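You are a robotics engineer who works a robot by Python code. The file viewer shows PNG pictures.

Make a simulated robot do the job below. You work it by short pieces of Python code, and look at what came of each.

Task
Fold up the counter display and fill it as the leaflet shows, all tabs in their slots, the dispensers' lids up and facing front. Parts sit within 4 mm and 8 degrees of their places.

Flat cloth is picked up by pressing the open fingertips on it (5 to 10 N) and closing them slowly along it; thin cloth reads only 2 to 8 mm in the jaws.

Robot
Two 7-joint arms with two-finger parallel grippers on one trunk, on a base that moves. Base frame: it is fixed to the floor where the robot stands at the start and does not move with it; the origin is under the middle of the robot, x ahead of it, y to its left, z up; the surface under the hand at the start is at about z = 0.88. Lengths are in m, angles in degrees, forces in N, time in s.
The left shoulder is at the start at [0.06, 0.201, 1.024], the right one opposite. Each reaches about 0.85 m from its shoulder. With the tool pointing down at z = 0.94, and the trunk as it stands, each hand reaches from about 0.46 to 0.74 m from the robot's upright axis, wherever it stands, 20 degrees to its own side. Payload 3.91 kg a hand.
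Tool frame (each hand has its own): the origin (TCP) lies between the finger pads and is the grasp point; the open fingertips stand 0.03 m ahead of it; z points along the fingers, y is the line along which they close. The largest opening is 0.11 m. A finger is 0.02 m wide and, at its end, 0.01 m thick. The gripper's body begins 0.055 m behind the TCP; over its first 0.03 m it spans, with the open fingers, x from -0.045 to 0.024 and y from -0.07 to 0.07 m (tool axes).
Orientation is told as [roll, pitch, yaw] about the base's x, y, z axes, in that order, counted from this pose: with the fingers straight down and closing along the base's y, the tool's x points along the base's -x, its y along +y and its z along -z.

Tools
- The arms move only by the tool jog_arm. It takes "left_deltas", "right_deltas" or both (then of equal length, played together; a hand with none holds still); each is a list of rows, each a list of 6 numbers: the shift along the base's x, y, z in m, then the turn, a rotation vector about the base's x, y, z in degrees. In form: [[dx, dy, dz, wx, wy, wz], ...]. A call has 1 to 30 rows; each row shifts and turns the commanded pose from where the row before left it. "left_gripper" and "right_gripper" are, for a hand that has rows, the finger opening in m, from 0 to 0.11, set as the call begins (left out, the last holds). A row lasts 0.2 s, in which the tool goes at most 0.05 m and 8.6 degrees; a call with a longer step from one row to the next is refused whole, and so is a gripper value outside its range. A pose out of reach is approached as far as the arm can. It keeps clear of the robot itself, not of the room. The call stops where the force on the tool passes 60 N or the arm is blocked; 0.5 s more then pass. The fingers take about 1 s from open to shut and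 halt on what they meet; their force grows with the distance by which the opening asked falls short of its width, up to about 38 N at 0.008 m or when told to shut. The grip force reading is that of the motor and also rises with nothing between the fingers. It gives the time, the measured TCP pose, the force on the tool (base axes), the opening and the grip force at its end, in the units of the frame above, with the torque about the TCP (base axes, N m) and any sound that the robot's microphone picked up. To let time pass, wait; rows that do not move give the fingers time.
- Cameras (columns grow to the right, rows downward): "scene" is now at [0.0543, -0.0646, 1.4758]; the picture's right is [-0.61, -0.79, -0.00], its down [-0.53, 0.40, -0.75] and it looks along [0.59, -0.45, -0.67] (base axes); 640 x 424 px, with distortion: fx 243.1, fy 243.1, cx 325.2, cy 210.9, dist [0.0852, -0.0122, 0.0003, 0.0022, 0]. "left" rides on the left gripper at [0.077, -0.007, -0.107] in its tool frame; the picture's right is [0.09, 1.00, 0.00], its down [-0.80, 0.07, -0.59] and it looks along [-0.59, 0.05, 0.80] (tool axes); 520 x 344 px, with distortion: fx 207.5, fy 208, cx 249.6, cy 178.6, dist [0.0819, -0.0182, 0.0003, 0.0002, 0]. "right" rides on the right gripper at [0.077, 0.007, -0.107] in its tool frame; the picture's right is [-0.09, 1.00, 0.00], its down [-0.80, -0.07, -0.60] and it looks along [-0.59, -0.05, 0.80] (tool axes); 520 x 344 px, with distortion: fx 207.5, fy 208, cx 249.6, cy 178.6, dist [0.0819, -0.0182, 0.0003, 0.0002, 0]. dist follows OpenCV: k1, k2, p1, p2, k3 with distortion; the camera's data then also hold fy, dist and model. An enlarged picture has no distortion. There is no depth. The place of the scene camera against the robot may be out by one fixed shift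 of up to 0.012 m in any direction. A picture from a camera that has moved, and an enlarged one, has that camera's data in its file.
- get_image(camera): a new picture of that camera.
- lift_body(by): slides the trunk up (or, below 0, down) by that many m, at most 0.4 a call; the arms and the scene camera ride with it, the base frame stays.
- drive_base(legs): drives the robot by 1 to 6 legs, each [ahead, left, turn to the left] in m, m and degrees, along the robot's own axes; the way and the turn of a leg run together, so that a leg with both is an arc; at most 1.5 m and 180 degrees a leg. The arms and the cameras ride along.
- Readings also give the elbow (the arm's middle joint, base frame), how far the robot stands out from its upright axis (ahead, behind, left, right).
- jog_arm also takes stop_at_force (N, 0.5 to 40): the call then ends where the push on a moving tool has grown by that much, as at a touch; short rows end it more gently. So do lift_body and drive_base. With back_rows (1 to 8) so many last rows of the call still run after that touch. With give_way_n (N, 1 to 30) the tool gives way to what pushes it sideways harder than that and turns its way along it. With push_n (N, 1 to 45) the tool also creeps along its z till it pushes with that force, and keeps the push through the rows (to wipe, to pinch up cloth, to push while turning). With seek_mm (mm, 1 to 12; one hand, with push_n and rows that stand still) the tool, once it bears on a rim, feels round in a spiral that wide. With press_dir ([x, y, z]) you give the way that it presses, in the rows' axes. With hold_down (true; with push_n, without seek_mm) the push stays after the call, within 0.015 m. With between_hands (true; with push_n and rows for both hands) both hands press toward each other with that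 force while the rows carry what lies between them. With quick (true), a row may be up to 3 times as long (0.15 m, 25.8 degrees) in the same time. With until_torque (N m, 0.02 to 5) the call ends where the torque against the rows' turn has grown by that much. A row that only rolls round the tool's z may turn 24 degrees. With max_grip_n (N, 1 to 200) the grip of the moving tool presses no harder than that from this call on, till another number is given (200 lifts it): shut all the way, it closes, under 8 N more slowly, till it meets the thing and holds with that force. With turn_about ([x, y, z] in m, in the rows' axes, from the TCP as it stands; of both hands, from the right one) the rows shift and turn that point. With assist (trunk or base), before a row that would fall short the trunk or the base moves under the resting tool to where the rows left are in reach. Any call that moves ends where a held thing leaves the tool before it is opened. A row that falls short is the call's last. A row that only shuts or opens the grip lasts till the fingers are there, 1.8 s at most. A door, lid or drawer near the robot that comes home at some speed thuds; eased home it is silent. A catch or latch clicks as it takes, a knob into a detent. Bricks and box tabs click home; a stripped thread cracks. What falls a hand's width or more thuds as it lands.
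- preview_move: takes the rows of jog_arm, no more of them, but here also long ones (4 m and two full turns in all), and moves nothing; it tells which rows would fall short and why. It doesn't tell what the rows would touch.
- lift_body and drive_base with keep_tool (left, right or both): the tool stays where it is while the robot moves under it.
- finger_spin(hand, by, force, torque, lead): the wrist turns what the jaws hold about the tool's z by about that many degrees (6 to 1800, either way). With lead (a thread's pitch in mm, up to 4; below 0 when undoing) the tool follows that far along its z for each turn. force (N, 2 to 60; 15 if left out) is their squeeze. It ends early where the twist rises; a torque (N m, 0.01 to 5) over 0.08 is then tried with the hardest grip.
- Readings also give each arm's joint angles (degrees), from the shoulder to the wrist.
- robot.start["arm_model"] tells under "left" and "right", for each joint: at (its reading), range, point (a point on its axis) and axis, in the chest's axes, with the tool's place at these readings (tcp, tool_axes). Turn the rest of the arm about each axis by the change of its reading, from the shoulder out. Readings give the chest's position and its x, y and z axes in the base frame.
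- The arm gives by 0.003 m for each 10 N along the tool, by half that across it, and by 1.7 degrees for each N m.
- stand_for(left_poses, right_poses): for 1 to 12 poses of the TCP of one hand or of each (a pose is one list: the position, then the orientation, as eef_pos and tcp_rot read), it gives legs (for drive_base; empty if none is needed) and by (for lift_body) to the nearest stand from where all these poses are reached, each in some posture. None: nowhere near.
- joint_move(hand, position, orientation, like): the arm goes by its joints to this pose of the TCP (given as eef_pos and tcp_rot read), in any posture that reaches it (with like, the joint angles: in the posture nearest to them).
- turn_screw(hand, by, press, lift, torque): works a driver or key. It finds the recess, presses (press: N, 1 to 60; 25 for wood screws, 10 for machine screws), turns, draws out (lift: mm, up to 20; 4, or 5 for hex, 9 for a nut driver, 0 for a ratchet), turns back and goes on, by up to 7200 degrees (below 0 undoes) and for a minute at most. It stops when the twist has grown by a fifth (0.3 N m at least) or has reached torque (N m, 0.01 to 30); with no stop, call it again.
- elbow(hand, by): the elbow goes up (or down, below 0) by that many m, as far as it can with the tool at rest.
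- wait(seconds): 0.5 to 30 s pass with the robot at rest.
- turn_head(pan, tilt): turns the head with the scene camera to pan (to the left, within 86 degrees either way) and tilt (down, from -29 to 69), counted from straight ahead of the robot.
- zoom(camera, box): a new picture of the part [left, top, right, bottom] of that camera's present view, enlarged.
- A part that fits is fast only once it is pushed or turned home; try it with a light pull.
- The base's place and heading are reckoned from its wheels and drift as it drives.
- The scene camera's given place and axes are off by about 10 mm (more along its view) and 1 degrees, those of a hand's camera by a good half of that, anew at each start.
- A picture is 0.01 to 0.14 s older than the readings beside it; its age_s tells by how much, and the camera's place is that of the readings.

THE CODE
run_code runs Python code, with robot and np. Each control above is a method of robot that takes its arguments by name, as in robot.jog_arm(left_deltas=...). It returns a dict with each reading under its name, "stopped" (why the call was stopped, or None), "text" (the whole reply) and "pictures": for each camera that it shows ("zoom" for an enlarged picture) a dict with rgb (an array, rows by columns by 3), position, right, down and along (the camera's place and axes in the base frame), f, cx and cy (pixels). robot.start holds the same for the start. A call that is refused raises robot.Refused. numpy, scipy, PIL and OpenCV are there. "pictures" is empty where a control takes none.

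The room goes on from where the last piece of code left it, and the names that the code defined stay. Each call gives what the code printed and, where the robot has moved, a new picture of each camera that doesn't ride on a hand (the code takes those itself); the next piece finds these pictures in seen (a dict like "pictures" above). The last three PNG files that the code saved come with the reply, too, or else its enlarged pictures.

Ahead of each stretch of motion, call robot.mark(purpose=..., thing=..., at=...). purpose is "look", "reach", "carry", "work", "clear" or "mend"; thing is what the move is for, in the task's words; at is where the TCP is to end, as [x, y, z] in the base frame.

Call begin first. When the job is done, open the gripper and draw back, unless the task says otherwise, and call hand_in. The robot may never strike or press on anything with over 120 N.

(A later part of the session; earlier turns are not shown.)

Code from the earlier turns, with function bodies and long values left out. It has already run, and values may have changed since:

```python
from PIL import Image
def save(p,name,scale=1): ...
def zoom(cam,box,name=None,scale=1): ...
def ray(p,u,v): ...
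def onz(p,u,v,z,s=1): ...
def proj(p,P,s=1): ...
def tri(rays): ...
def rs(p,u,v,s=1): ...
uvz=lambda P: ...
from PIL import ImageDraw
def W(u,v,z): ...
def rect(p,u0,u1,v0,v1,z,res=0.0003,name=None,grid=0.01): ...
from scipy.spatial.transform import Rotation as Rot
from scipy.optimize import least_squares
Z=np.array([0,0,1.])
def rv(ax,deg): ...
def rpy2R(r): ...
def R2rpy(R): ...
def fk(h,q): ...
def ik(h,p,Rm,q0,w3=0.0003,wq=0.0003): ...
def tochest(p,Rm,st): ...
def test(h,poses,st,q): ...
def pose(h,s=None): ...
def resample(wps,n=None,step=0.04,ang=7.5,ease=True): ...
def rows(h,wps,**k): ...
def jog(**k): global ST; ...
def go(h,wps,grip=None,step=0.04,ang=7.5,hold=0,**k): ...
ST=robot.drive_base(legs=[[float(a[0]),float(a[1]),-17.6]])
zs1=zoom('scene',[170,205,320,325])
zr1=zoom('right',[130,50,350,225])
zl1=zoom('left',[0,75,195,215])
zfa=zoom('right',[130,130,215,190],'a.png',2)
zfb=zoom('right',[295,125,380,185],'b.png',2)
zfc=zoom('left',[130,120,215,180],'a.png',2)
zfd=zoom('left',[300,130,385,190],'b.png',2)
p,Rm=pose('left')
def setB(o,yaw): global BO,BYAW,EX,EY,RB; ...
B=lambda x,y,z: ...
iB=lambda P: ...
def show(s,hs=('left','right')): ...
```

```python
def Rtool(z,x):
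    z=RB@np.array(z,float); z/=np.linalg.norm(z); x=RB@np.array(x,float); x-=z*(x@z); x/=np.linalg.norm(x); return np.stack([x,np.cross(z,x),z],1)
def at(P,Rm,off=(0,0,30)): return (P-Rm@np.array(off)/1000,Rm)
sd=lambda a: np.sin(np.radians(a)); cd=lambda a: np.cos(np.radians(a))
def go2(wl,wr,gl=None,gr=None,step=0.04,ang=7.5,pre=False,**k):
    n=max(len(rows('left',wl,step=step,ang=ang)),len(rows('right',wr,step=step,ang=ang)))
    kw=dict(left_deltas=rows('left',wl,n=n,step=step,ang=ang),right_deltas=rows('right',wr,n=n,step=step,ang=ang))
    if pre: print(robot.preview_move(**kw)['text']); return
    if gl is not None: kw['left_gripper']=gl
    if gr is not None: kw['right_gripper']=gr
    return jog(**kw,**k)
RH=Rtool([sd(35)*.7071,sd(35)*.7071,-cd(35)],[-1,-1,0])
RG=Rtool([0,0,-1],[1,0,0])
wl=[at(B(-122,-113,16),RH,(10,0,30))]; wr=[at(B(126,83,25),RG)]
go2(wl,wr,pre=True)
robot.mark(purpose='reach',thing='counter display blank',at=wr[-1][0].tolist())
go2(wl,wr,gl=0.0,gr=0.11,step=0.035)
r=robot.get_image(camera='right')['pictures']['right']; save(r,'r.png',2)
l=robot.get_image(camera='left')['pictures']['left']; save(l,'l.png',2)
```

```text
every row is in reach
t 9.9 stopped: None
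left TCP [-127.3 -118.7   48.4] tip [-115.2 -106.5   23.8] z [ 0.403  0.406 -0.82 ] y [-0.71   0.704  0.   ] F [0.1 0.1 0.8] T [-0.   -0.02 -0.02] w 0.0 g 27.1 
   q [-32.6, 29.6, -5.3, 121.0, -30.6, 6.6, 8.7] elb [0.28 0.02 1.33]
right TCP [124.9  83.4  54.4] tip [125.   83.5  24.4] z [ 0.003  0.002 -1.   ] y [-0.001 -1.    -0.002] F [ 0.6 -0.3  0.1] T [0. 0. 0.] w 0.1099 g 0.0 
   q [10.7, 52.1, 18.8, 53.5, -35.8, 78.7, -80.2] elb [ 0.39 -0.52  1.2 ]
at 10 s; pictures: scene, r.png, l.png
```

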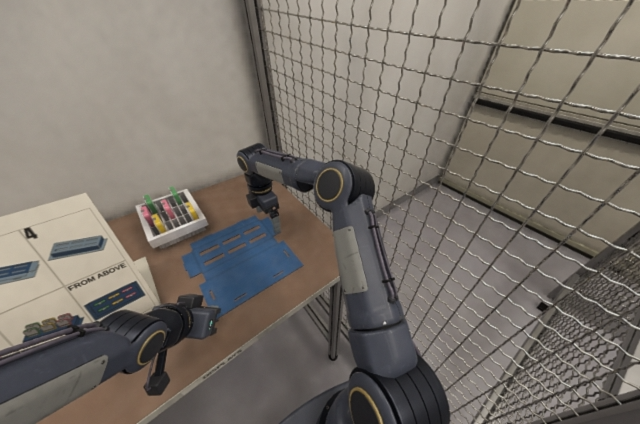

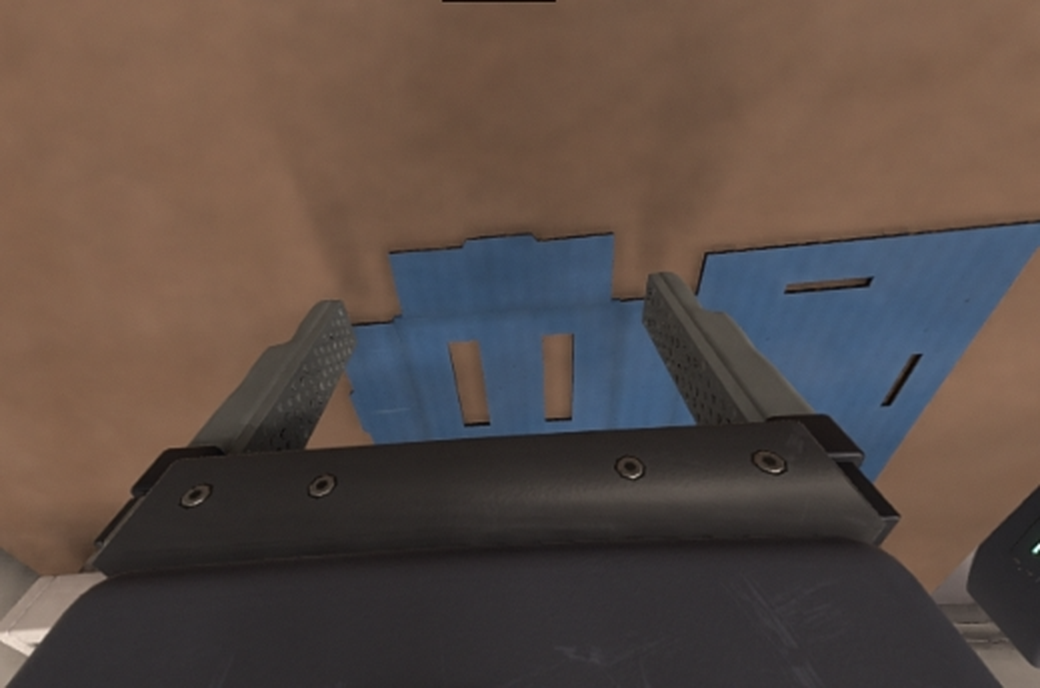

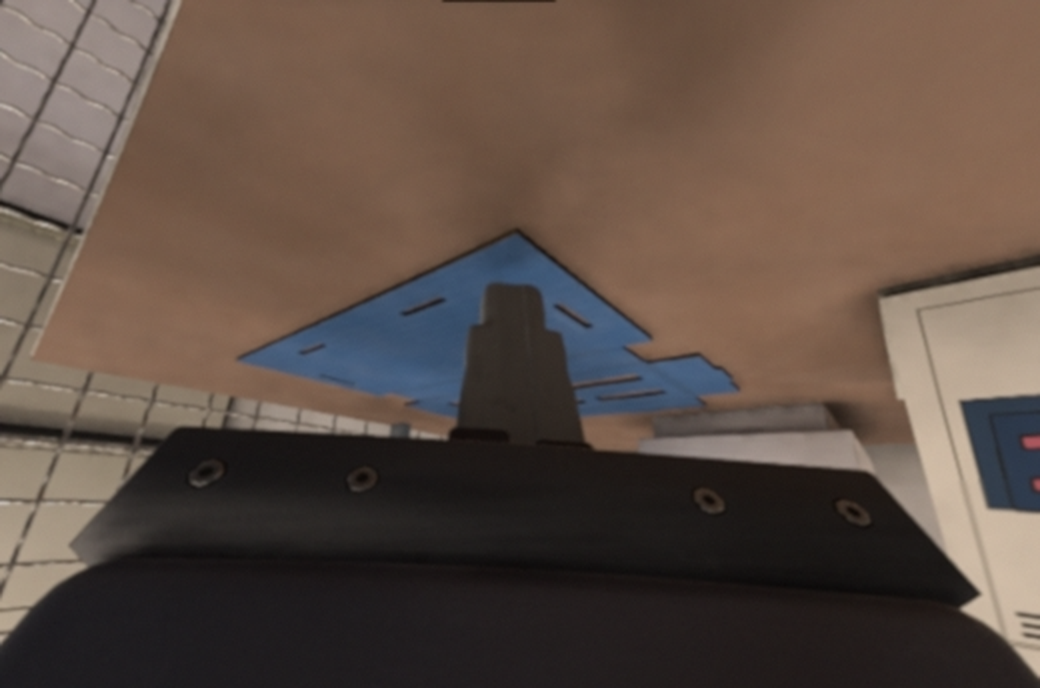

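```python
def rc(x0,x1,y0,y1): return [(x0,y0),(x1,y0),(x1,y1),(x0,y1)]
PAN=dict(base=[rc(-128,128,-119,0)]+[rc(s*55-16,s*55+16,-102.2,-97.8) for s in(-1,1)]+[rc(s*110-2.2,s*110+2.2,-66,-34) for s in(-1,1)],
 back=[rc(-110,110,0,32)],
 deck=[rc(-111,111,31,133)]+[rc(x-27.7,x+27.7,y-7.6,y+7.6) for x in(-68,0,68) for y in(60,104)],
 front=[[(-108,132),(108,132),(108,163),(69,163),(69,165),(41,165),(41,163),(-41,163),(-41,165),(-69,165),(-69,163),(-108,163)]],
 right=[[(110,36),(141,36),(141,68),(143,68),(143,96),(141,96),(141,128),(110,128)]],
 left=[[(-x,y) for x,y in [(110,36),(141,36),(141,68),(143,68),(143,96),(141,96),(141,128),(110,128)]]])
def hinge(p,ax,a):
    T=np.eye(4); T[:3,:3]=rv(ax,a); T[:3,3]=np.array(p)-T[:3,:3]@np.array(p); return T
def frames(t1=0,t2=0,t3=0,tl=0,tr=0):
    F=dict(base=np.eye(4)); F['back']=hinge([0,0,1],[1,0,0],t1); F['deck']=F['back']@hinge([0,32,1],[1,0,0],t2)
    F['front']=F['deck']@hinge([0,132,1],[1,0,0],t3); F['left']=F['deck']@hinge([-110,0,1],[0,1,0],tl); F['right']=F['deck']@hinge([110,0,1],[0,-1,0],tr); return F
def overlay(p,name,ang=(),zs=(2,),s=2,extra=None):
    im=Image.fromarray(p['rgb']).resize((p['rgb'].shape[1]*s,p['rgb'].shape[0]*s),Image.LANCZOS); d=ImageDraw.Draw(im); F=frames(*ang)
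    for k,polys in PAN.items():
        for poly in polys:
            for zz in (zs if k!='base' else (2,)):
                pts=np.array([(x,y,zz,1) for x,y in poly+poly[:1]],float); pts=np.concatenate([np.linspace(pts[i],pts[i+1],6) for i in range(len(pts)-1)])
                Pw=np.array([B(*q[:3]) for q in pts@F[k].T])
                ok=((Pw-p['position'])@p['along'])/np.linalg.norm(Pw-p['position'],axis=1)>0.5
                uv=proj(p,Pw,s)
                for i in range(len(uv)-1):
                    if ok[i] and ok[i+1]: d.line([tuple(uv[i]),tuple(uv[i+1])],fill=(255,255,0) if k!='base' else (0,255,0),width=1)
    for P in (extra or []):
        u,v=proj(p,P,s)[0]; d.ellipse([u-3,v-3,u+3,v+3],outline='red')
    im.save(name)
zr2=zoom('right',[160,70,480,260]); overlay(zr2,'a.png')
zl2=zoom('left',[110,90,380,230]); overlay(zl2,'b.png')
overlay(zr1,'c.png')
P2={h:pose(h) for h in('left','right')}
```

```text
at 10 s; pictures: a.png, b.png, c.png
```

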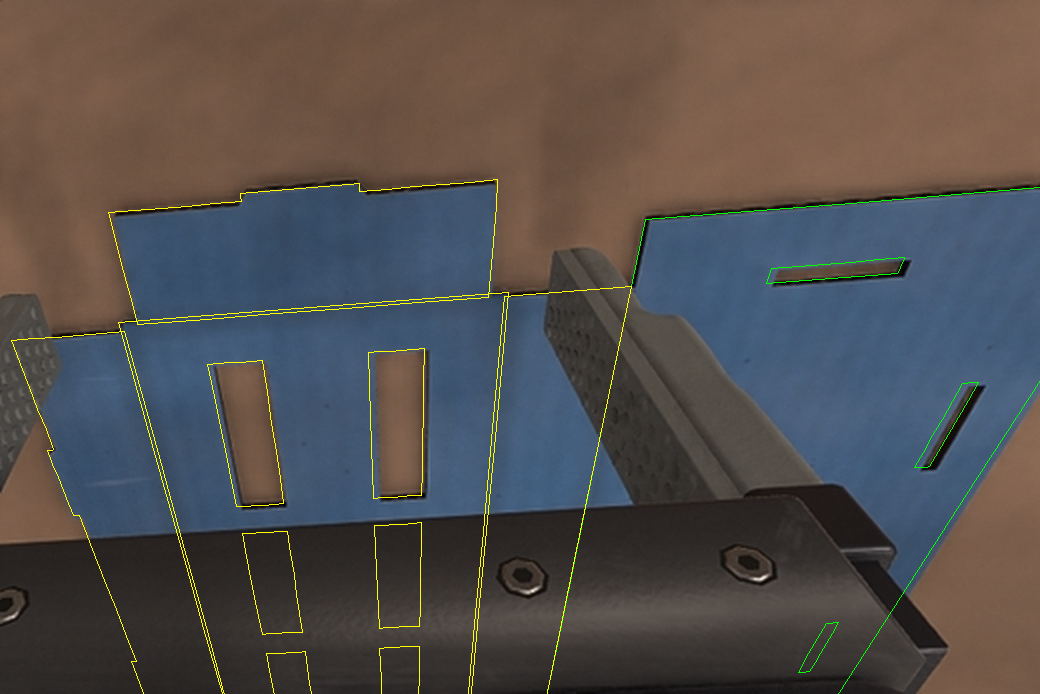

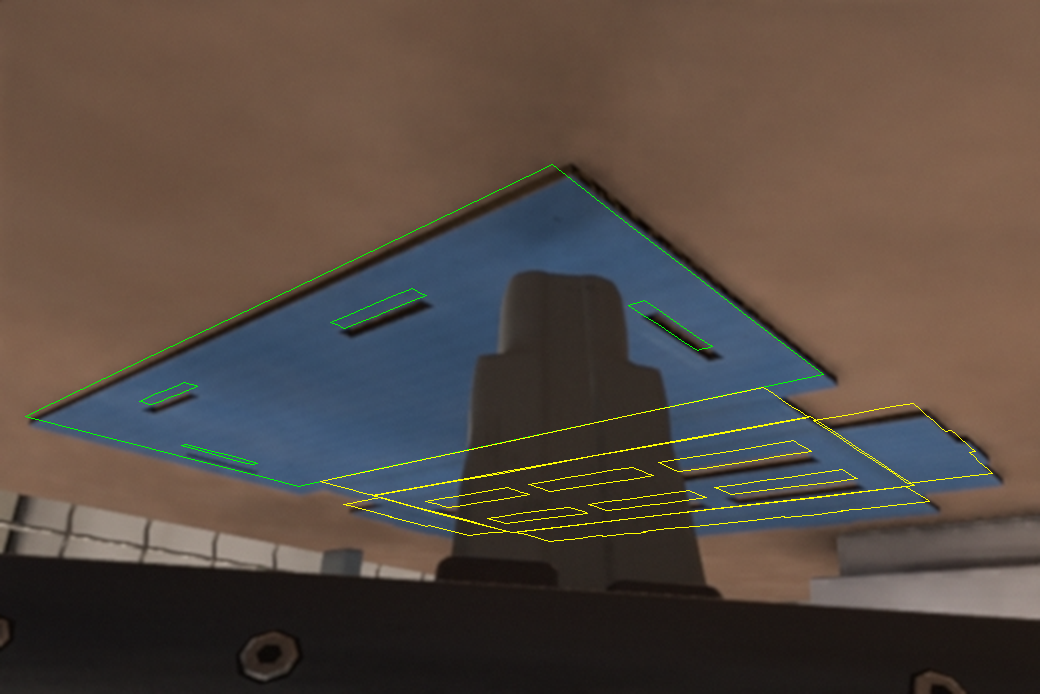

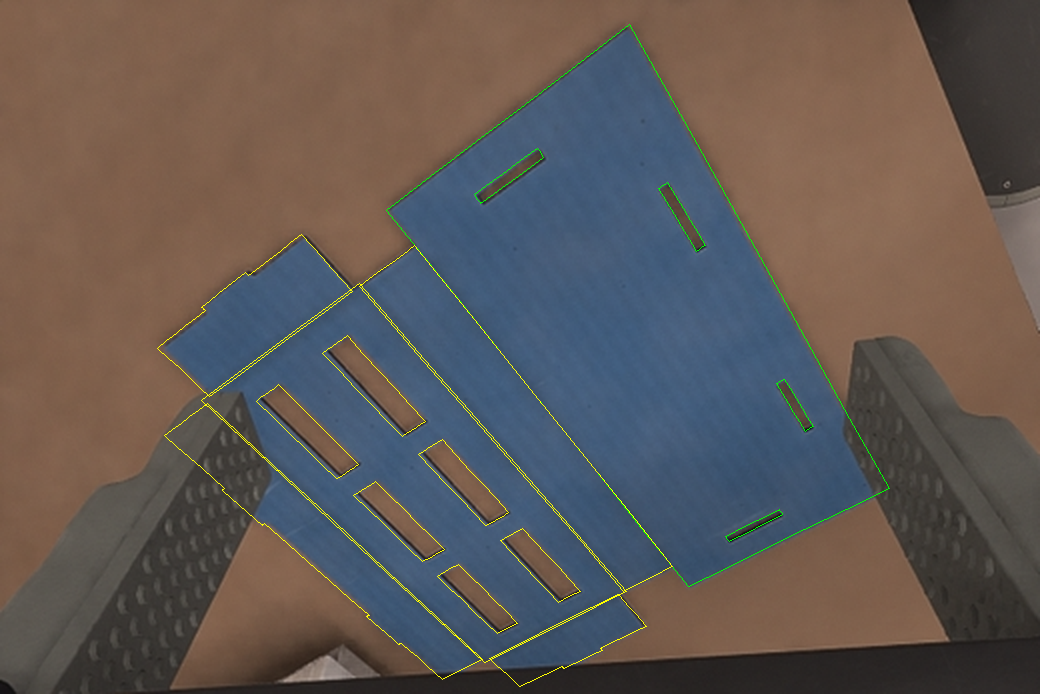

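```python
w=at(B(126,81,0),RG)
robot.mark(purpose='reach',thing='counter display blank, right flap',at=w[0].tolist())
go('right',[at(B(126,81,8),RG),at(B(126,81,-3),RG)],step=0.003,stop_at_force=3)
```

```text
t 12.7 stopped: stopped in row 11 (right hand): the force on the tool changed by as much as was asked; the commanded pose now lies on the row's line, as far along as the tool got
right TCP [126.   80.   30.8] tip [125.9  79.8   0.8] z [-0.002 -0.005 -1.   ] y [ 0.001 -1.     0.005] F [0.9 0.2 0.1] T [ 0.04 -0.03  0.01] w 0.1099 g 0.1 
   q [11.9, 53.2, 18.4, 55.6, -35.8, 75.7, -80.0] elb [ 0.4  -0.52  1.19]
  > stopped in row 11 (right hand): the force on the tool changed by as much as was asked; the commanded pose now lies on the row's line, as far along as the tool got
at 13 s; pictures: scene
```

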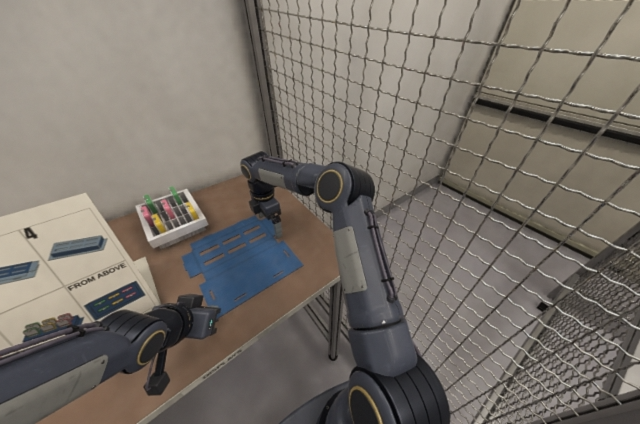

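```python
def rel(x,y,z,w=(0,0,0)): return list(map(float,np.r_[RB@np.array([x,y,z])/1000,RB@np.array(w,float)]))
jog(right_deltas=[rel(0,0.8,-1.6,(0.25,0,0)),[0]*6,[0]*6])
z=zoom('right',[140,110,360,210]); overlay(z,'a.png')
```

```text
t 13.4 stopped: None
right TCP [125.9  80.1  30.5] tip [125.8  80.1   0.5] z [-0.003  0.002 -1.   ] y [-0.003 -1.    -0.002] F [-0.3 -0.5  3.4] T [-0.25 -0.05 -0.01] w 0.1099 g 0.1 
   q [12.0, 53.0, 18.4, 56.0, -35.9, 75.1, -79.8] elb [ 0.39 -0.52  1.19]
  > left_mean force: [0.31, -0.48, 0.17]
  > right_mean force: [0.26, -0.1, 3.88]
at 13 s; pictures: scene, a.png
```

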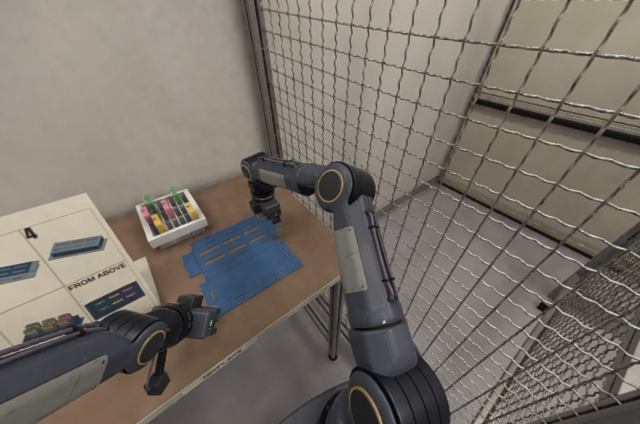

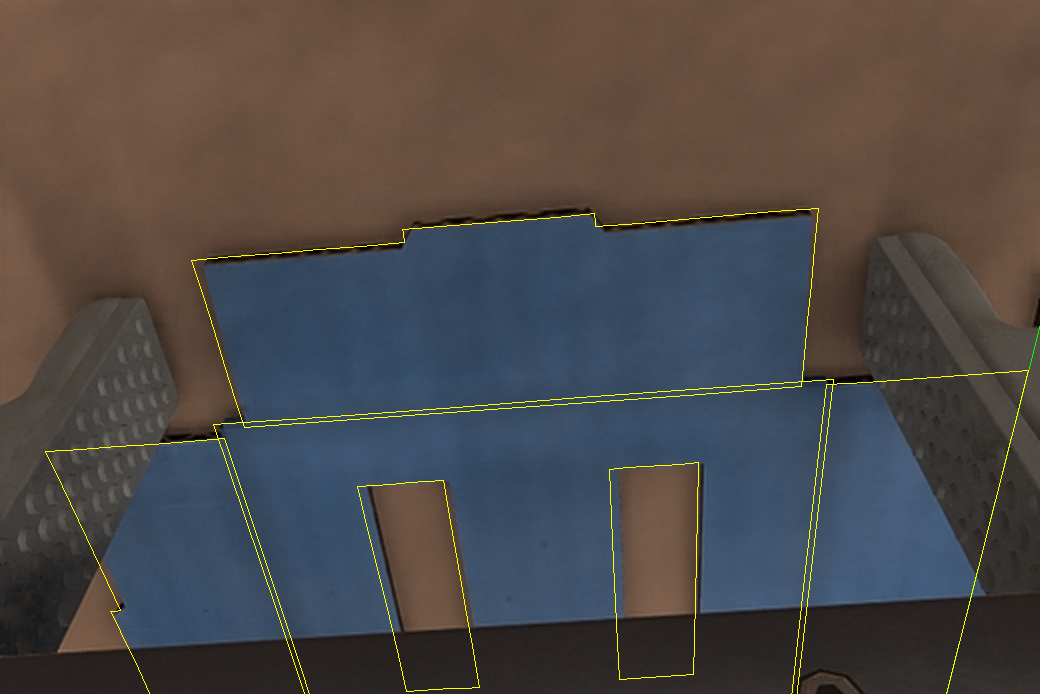

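```python
jog(right_deltas=[rel(0,0,0,(-0.15,0,0))]+[[0]*6]*3,right_gripper=0.075,max_grip_n=22)
z=zoom('right',[140,110,360,210]); overlay(z,'a.png')
w=at(B(-122,-113,2),RH,(10,0,30))
robot.mark(purpose='work',thing='counter display base, hold it down',at=w[0].tolist())
go('left',[at(B(-122,-113,-1),RH,(10,0,30))],step=0.003,stop_at_force=3)
jog(left_deltas=[[0]*6]*4,push_n=20,press_dir=[0,0,-1],hold_down=True)
z=zoom('left',[110,90,380,230]); overlay(z,'b.png')
```

```text
t 14.7 stopped: None
right TCP [125.3  80.3  30.4] tip [125.3  80.3   0.4] z [ 0.  0. -1.] y [-0.003 -1.     0.   ] F [ 0.4 -1.3  5.5] T [-0.02  0.    0.03] w 0.0902 g 16.5 
   q [11.8, 53.2, 18.3, 55.7, -36.0, 75.3, -79.7] elb [ 0.39 -0.52  1.19]
  > left_mean force: [0.24, 0.15, -0.08]
  > right_mean force: [-0.46, -0.24, 4.65]
t 16.8 stopped: stopped in row 8 (left hand): the force on the tool changed by as much as was asked; the commanded pose now lies on the row's line, as far along as the tool got
left TCP [-129.4 -119.6   34. ] tip [-117.3 -107.4    9.4] z [ 0.403  0.406 -0.82 ] y [-0.71   0.704  0.   ] F [-0.  -0.5  0.3] T [-0.    0.01  0.02] w 0.0 g 27.2 
   q [-33.6, 31.7, -7.5, 121.7, -31.0, 3.5, 8.9] elb [0.29 0.01 1.33]
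  > stopped in row 8 (left hand): the force on the tool changed by as much as was asked; the commanded pose now lies on the row's line, as far along as the tool got
t 17.8 stopped: None
left TCP [-128.7 -121.3   33.4] tip [-116.4 -108.9    9. ] z [ 0.41   0.412 -0.814] y [-0.709  0.705  0.   ] F [-2.4 -3.4 21.9] T [ 0.05 -0.03 -0.02] w 0.0 g 26.7 
   q [-33.9, 32.1, -8.2, 122.0, -31.1, 2.1, 8.9] elb [0.29 0.01 1.33]
  > left_mean force: [-2.01, 2.85, 16.17]
  > right_mean force: [1.16, -1.76, 0.41]
at 18 s; pictures: scene, a.png, b.png
```

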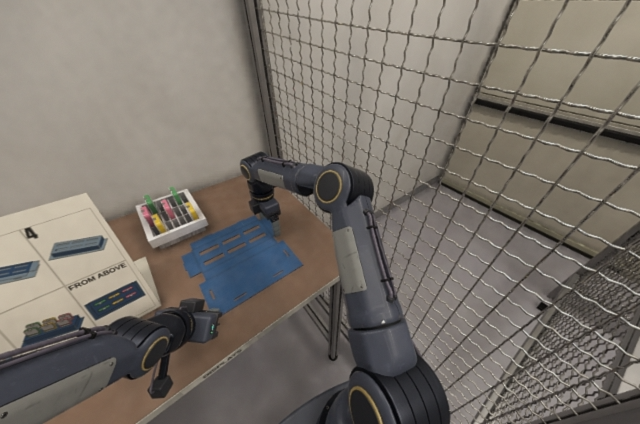

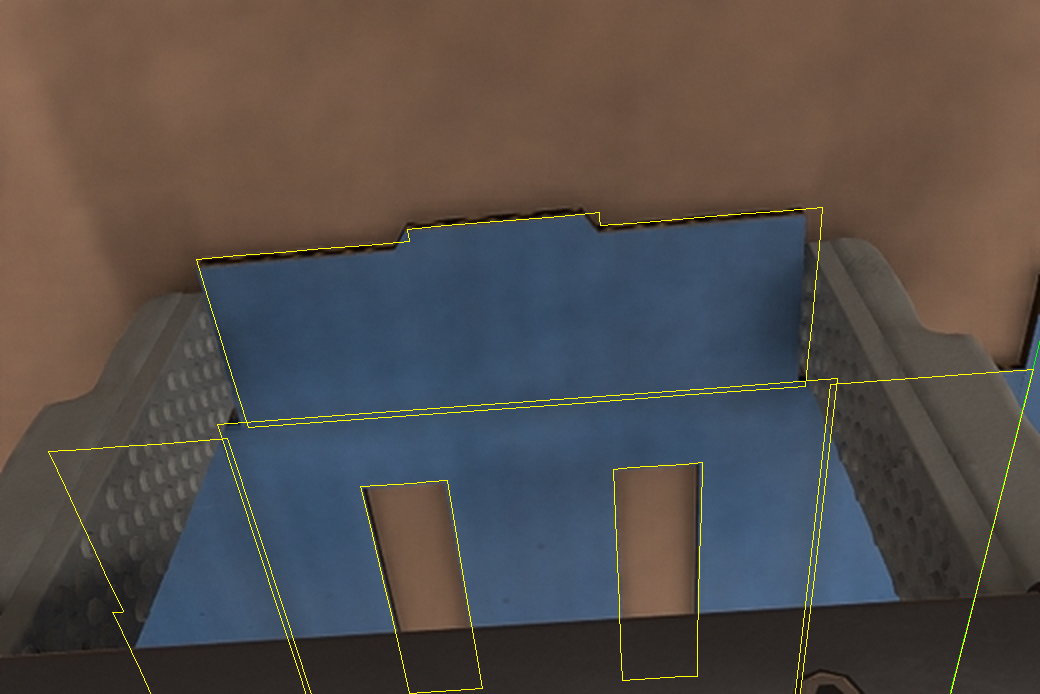

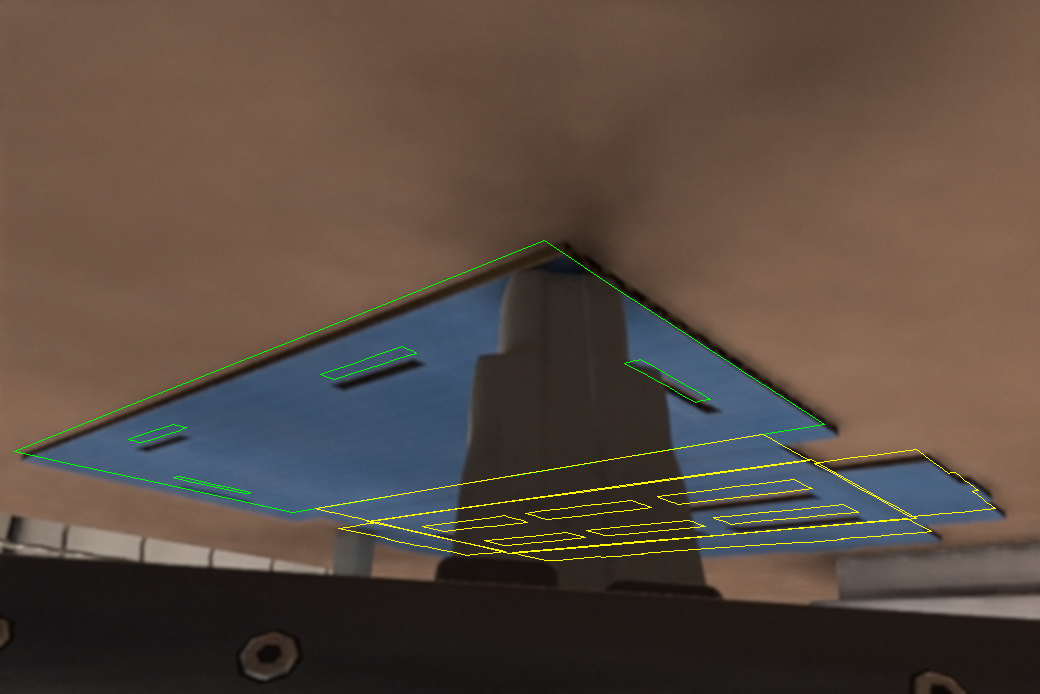

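```python
show(ST,['right'])
def arc(h,C,ax,deg,n=None,start=None):
    p,Rm=start or pose(h); n=n or max(2,int(abs(deg)/3))
    return [(C+rv(ax,a)@(p-C),rv(ax,a)@Rm) for a in np.linspace(0,deg,n+1)[1:]]
G1=pose('right'); C1=B(0,-0.5,2.5)
print(robot.preview_move(right_deltas=rows('right',arc('right',C1,EX,90),ang=5))['text'])
w=arc('right',C1,EX,30)
robot.mark(purpose='work',thing='counter display, fold the back wall up',at=arc('right',C1,EX,88)[-1][0].tolist())
go('right',w,ang=3.5,hold=3); show(ST,['left'])
z=zoom('left',[110,90,380,230]); overlay(z,'b.png',(30,))
z=zoom('right',[140,80,480,230]); overlay(z,'a.png',(30,))
z=zoom('scene',[170,195,320,325],'c.png',2)
```

```text
t 17.8 stopped: None
right TCP [126.8  81.6  30.5] tip [126.8  81.6   0.5] z [ 0.002 -0.002 -1.   ] y [-0.003 -1.     0.002] F [2.  1.4 0.5] T [-0.03 -0.06 -0.04] w 0.09 g 22.1 
   q [11.7, 53.5, 18.2, 55.3, -36.0, 75.6, -79.7] elb [ 0.39 -0.52  1.2 ]
  > left_mean force: [-2.01, 2.85, 16.17]
  > right_mean force: [1.16, -1.76, 0.41]
every row is in reach
t 20.4 stopped: None
right TCP [127.3  56.4  67.6] tip [127.2  71.3  41.6] z [-0.002  0.499 -0.867] y [-0.006 -0.867 -0.498] F [3.7 2.5 0.3] T [ 0.01 -0.07 -0.14] w 0.09 g 22.3 
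   q [15.0, 32.1, 15.2, 91.3, -46.5, 32.7, -64.4] elb [ 0.3  -0.54  1.28]
  > left_mean force: [-2.02, 3.82, 20.83]
  > right_mean force: [1.51, -3.84, 0.15]
t 20.4 stopped: None
left TCP [-128.7 -121.1   33.5] tip [-116.4 -108.8    9. ] z [ 0.409  0.411 -0.815] y [-0.709  0.705  0.   ] F [-2.  -3.6 20.2] T [ 0.07 -0.02 -0.03] w 0.0 g 26.3 
   q [-33.7, 32.0, -8.1, 121.9, -31.1, 2.2, 8.9] elb [0.29 0.01 1.33]
  > left_mean force: [-2.02, 3.82, 20.83]
  > right_mean force: [1.51, -3.84, 0.15]
at 20 s; pictures: scene, b.png, a.png, c.png
```

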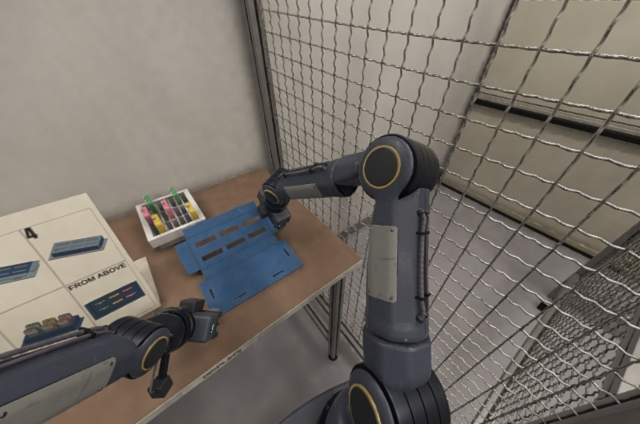

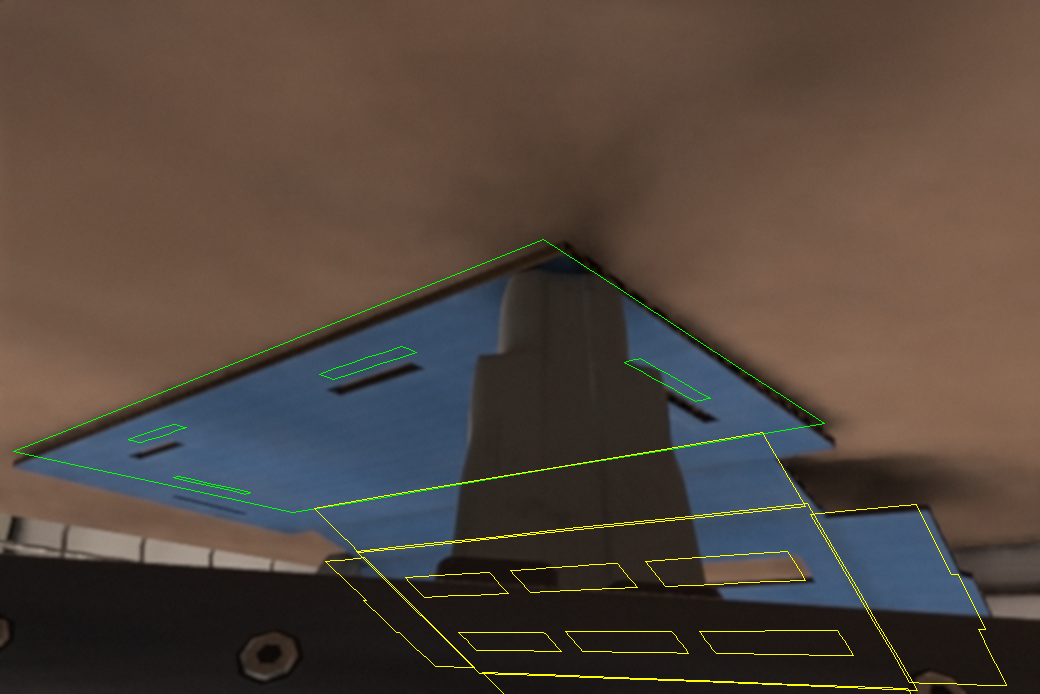

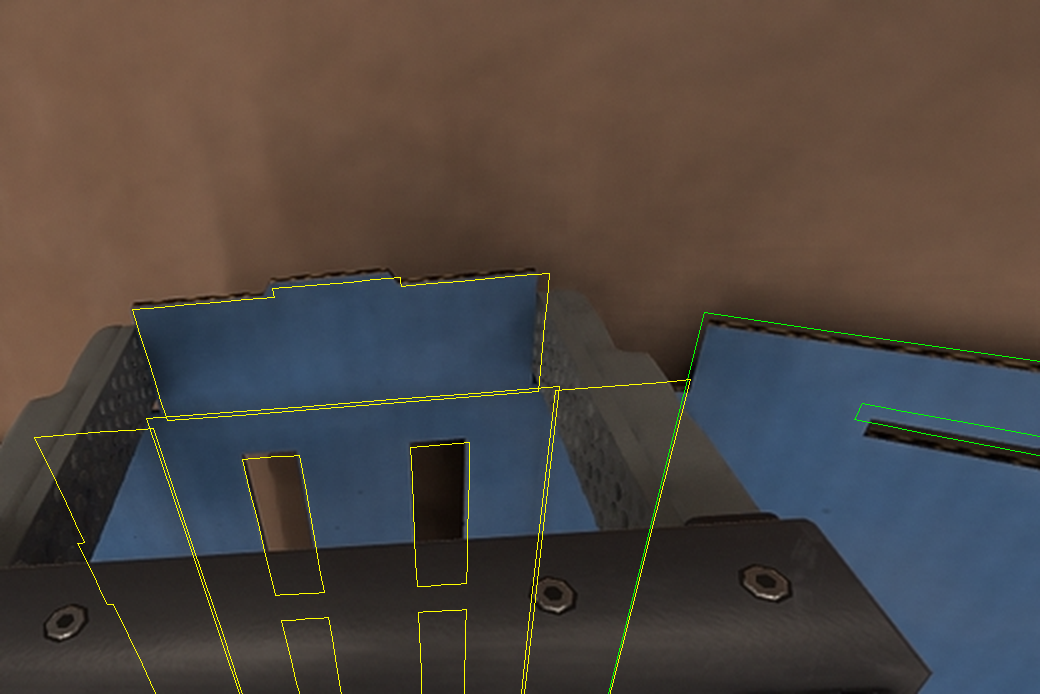

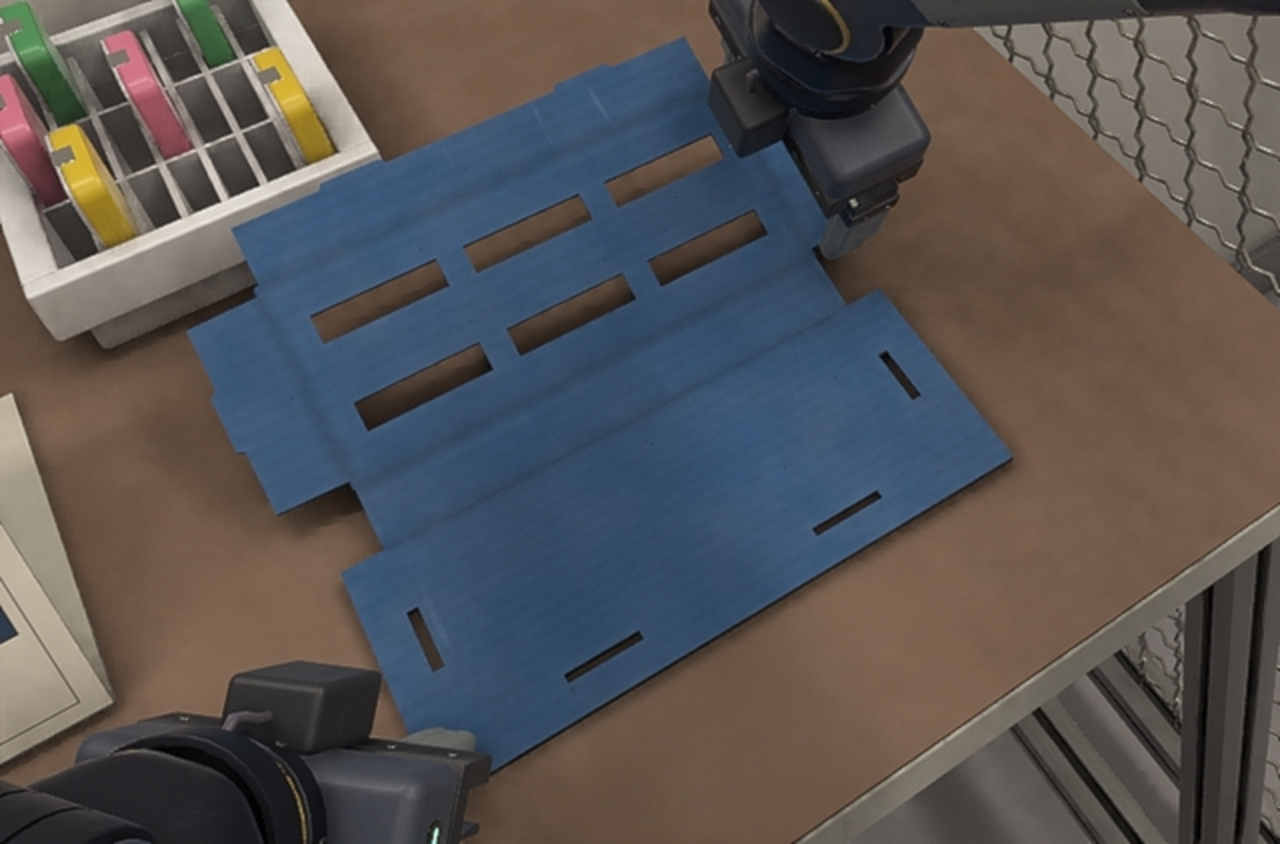

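```python
def g1(a,dr=0,dx=0):
    p,Rm=G1; Rr=rv(EX,a); return (C1+Rr@(p-C1+EY*dr/1000)+EX*dx/1000,Rr@Rm)
go('right',[g1(a,(a-30)/30*0.5,0.5+(a-30)/30*0.7) for a in range(33,67,3)],ang=4,hold=3); show(ST,['left'])
z=zoom('left',[110,90,380,230]); overlay(z,'b.png',(66,))
z=zoom('right',[140,80,480,230]); overlay(z,'a.png',(66,))
z=zoom('scene',[170,195,330,325],'c.png',2)
```

```text
t 23.4 stopped: None
right TCP [128.6   7.6  87.7] tip [128.7  35.   75.5] z [ 0.003  0.914 -0.407] y [-0.003 -0.407 -0.914] F [2.5 2.  0.8] T [ 0.08  0.01 -0.17] w 0.09 g 22.1 
   q [45.3, 29.8, 42.1, 122.8, -164.7, 36.4, 38.5] elb [ 0.25 -0.61  1.26]
  > left_mean force: [-1.81, 3.63, 19.97]
  > right_mean force: [1.25, -3.17, 0.69]
t 23.4 stopped: None
left TCP [-128.6 -121.    33.4] tip [-116.3 -108.7    9. ] z [ 0.409  0.412 -0.814] y [-0.708  0.706  0.001] F [-2.7 -1.6 20.3] T [ 0.03 -0.05  0.01] w 0.0 g 26.3 
   q [-33.7, 32.1, -8.1, 121.9, -31.1, 2.1, 8.9] elb [0.29 0.01 1.33]
  > left_mean force: [-1.81, 3.63, 19.97]
  > right_mean force: [1.25, -3.17, 0.69]
at 23 s; pictures: scene, b.png, a.png, c.png
```

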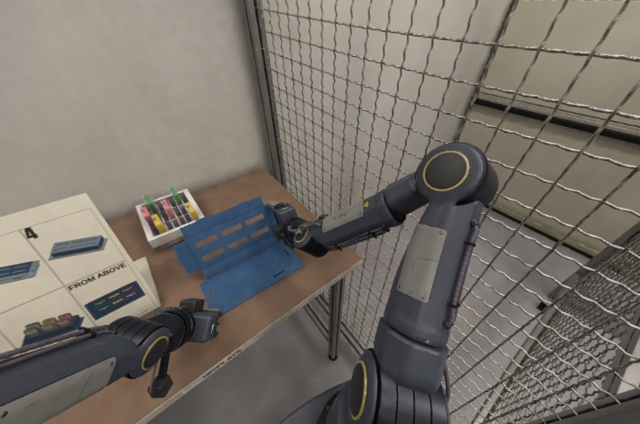

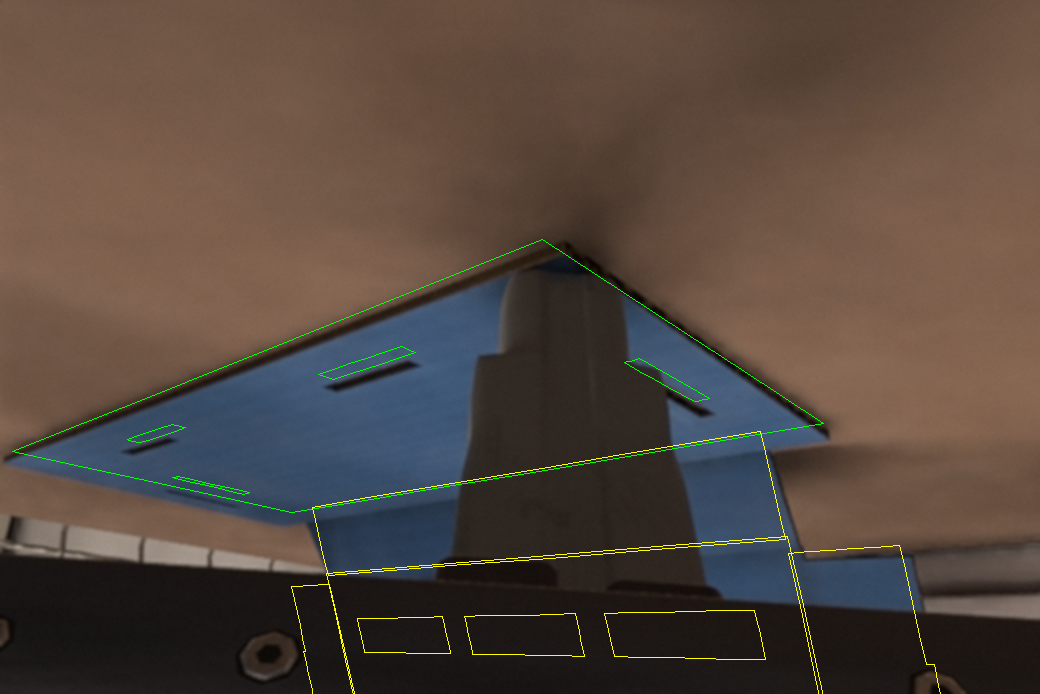

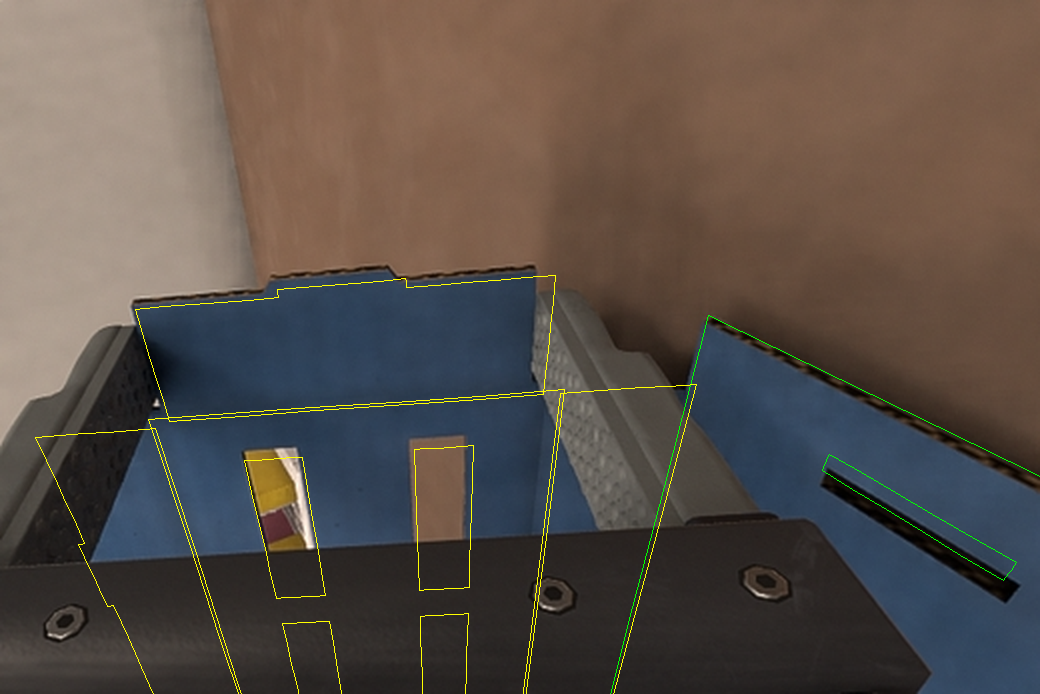

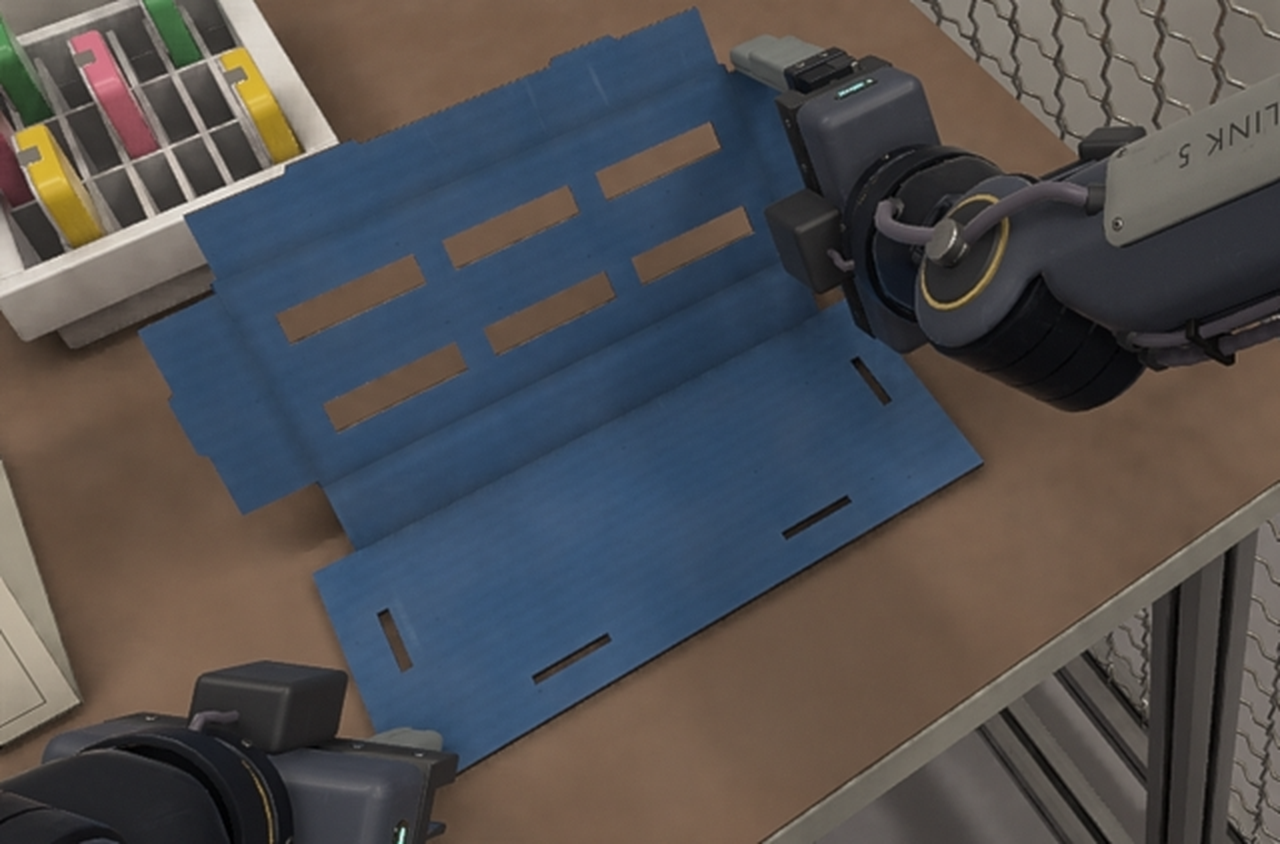

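```python
print(ST['stands out'],ST['robot x, y, heading'],uvz(np.array(ST['right_elbow'])))
# scene camera correction from the flat blank (points read in the rectified picture)
obs={(-128,-119):(124,1038),(128,-119):(976,1054),(128,0):(987,656),(-128,0):(132,641),(-141,36):(95,516),(-141,128):(101,210),(-108,163):(211,94),(108,163):(934,106),(141,128):(1039,226),(141,36):(1030,533)}
Pm=np.array([B(x,y,2.3) for x,y in obs]); Po=np.array([W(0.82-b*0.0003,-0.18-a*0.0003,0.882) for a,b in obs.values()]); UV=proj(zs1,Po)
def corr(p,x):
    Rc=np.stack([p['right'],p['down'],p['along']],1); q=dict(p); q['position']=p['position']+Rc@x[:3]; R2=Rc@Rot.from_rotvec(x[3:]).as_matrix()
    q['right'],q['down'],q['along']=R2.T; return q
s=least_squares(lambda x:np.r_[(proj(corr(zs1,x),Pm)-UV).ravel()/0.7,x[:3]/0.01,x[3:]/0.015],np.zeros(6)); CAL=dict(scene=s.x,right=np.zeros(6),left=np.zeros(6)); print(s.x,np.abs(s.fun[:20]).max()*0.7)
def zoom(cam,box,name=None,scale=2):
    z=corr(robot.zoom(camera=cam,box=[float(b) for b in box])['pictures']['zoom'],CAL[cam])
    if name: save(z,name,scale)
    return z
z=zoom('scene',[170,195,330,325]); overlay(z,'c.png',(66,))
zoom('scene',[380,100,580,260],'a.png')
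```

```text
[0.601, 0.287, 0.297, 0.494] [0.0198, -0.2046, -17.9] [ 0.2483 -0.6097  1.2586]
[ 0.0031 -0.0035 -0.0053 -0.0105  0.0047  0.0034] 1.0516503626066651
at 23 s; pictures: c.png, a.png
```

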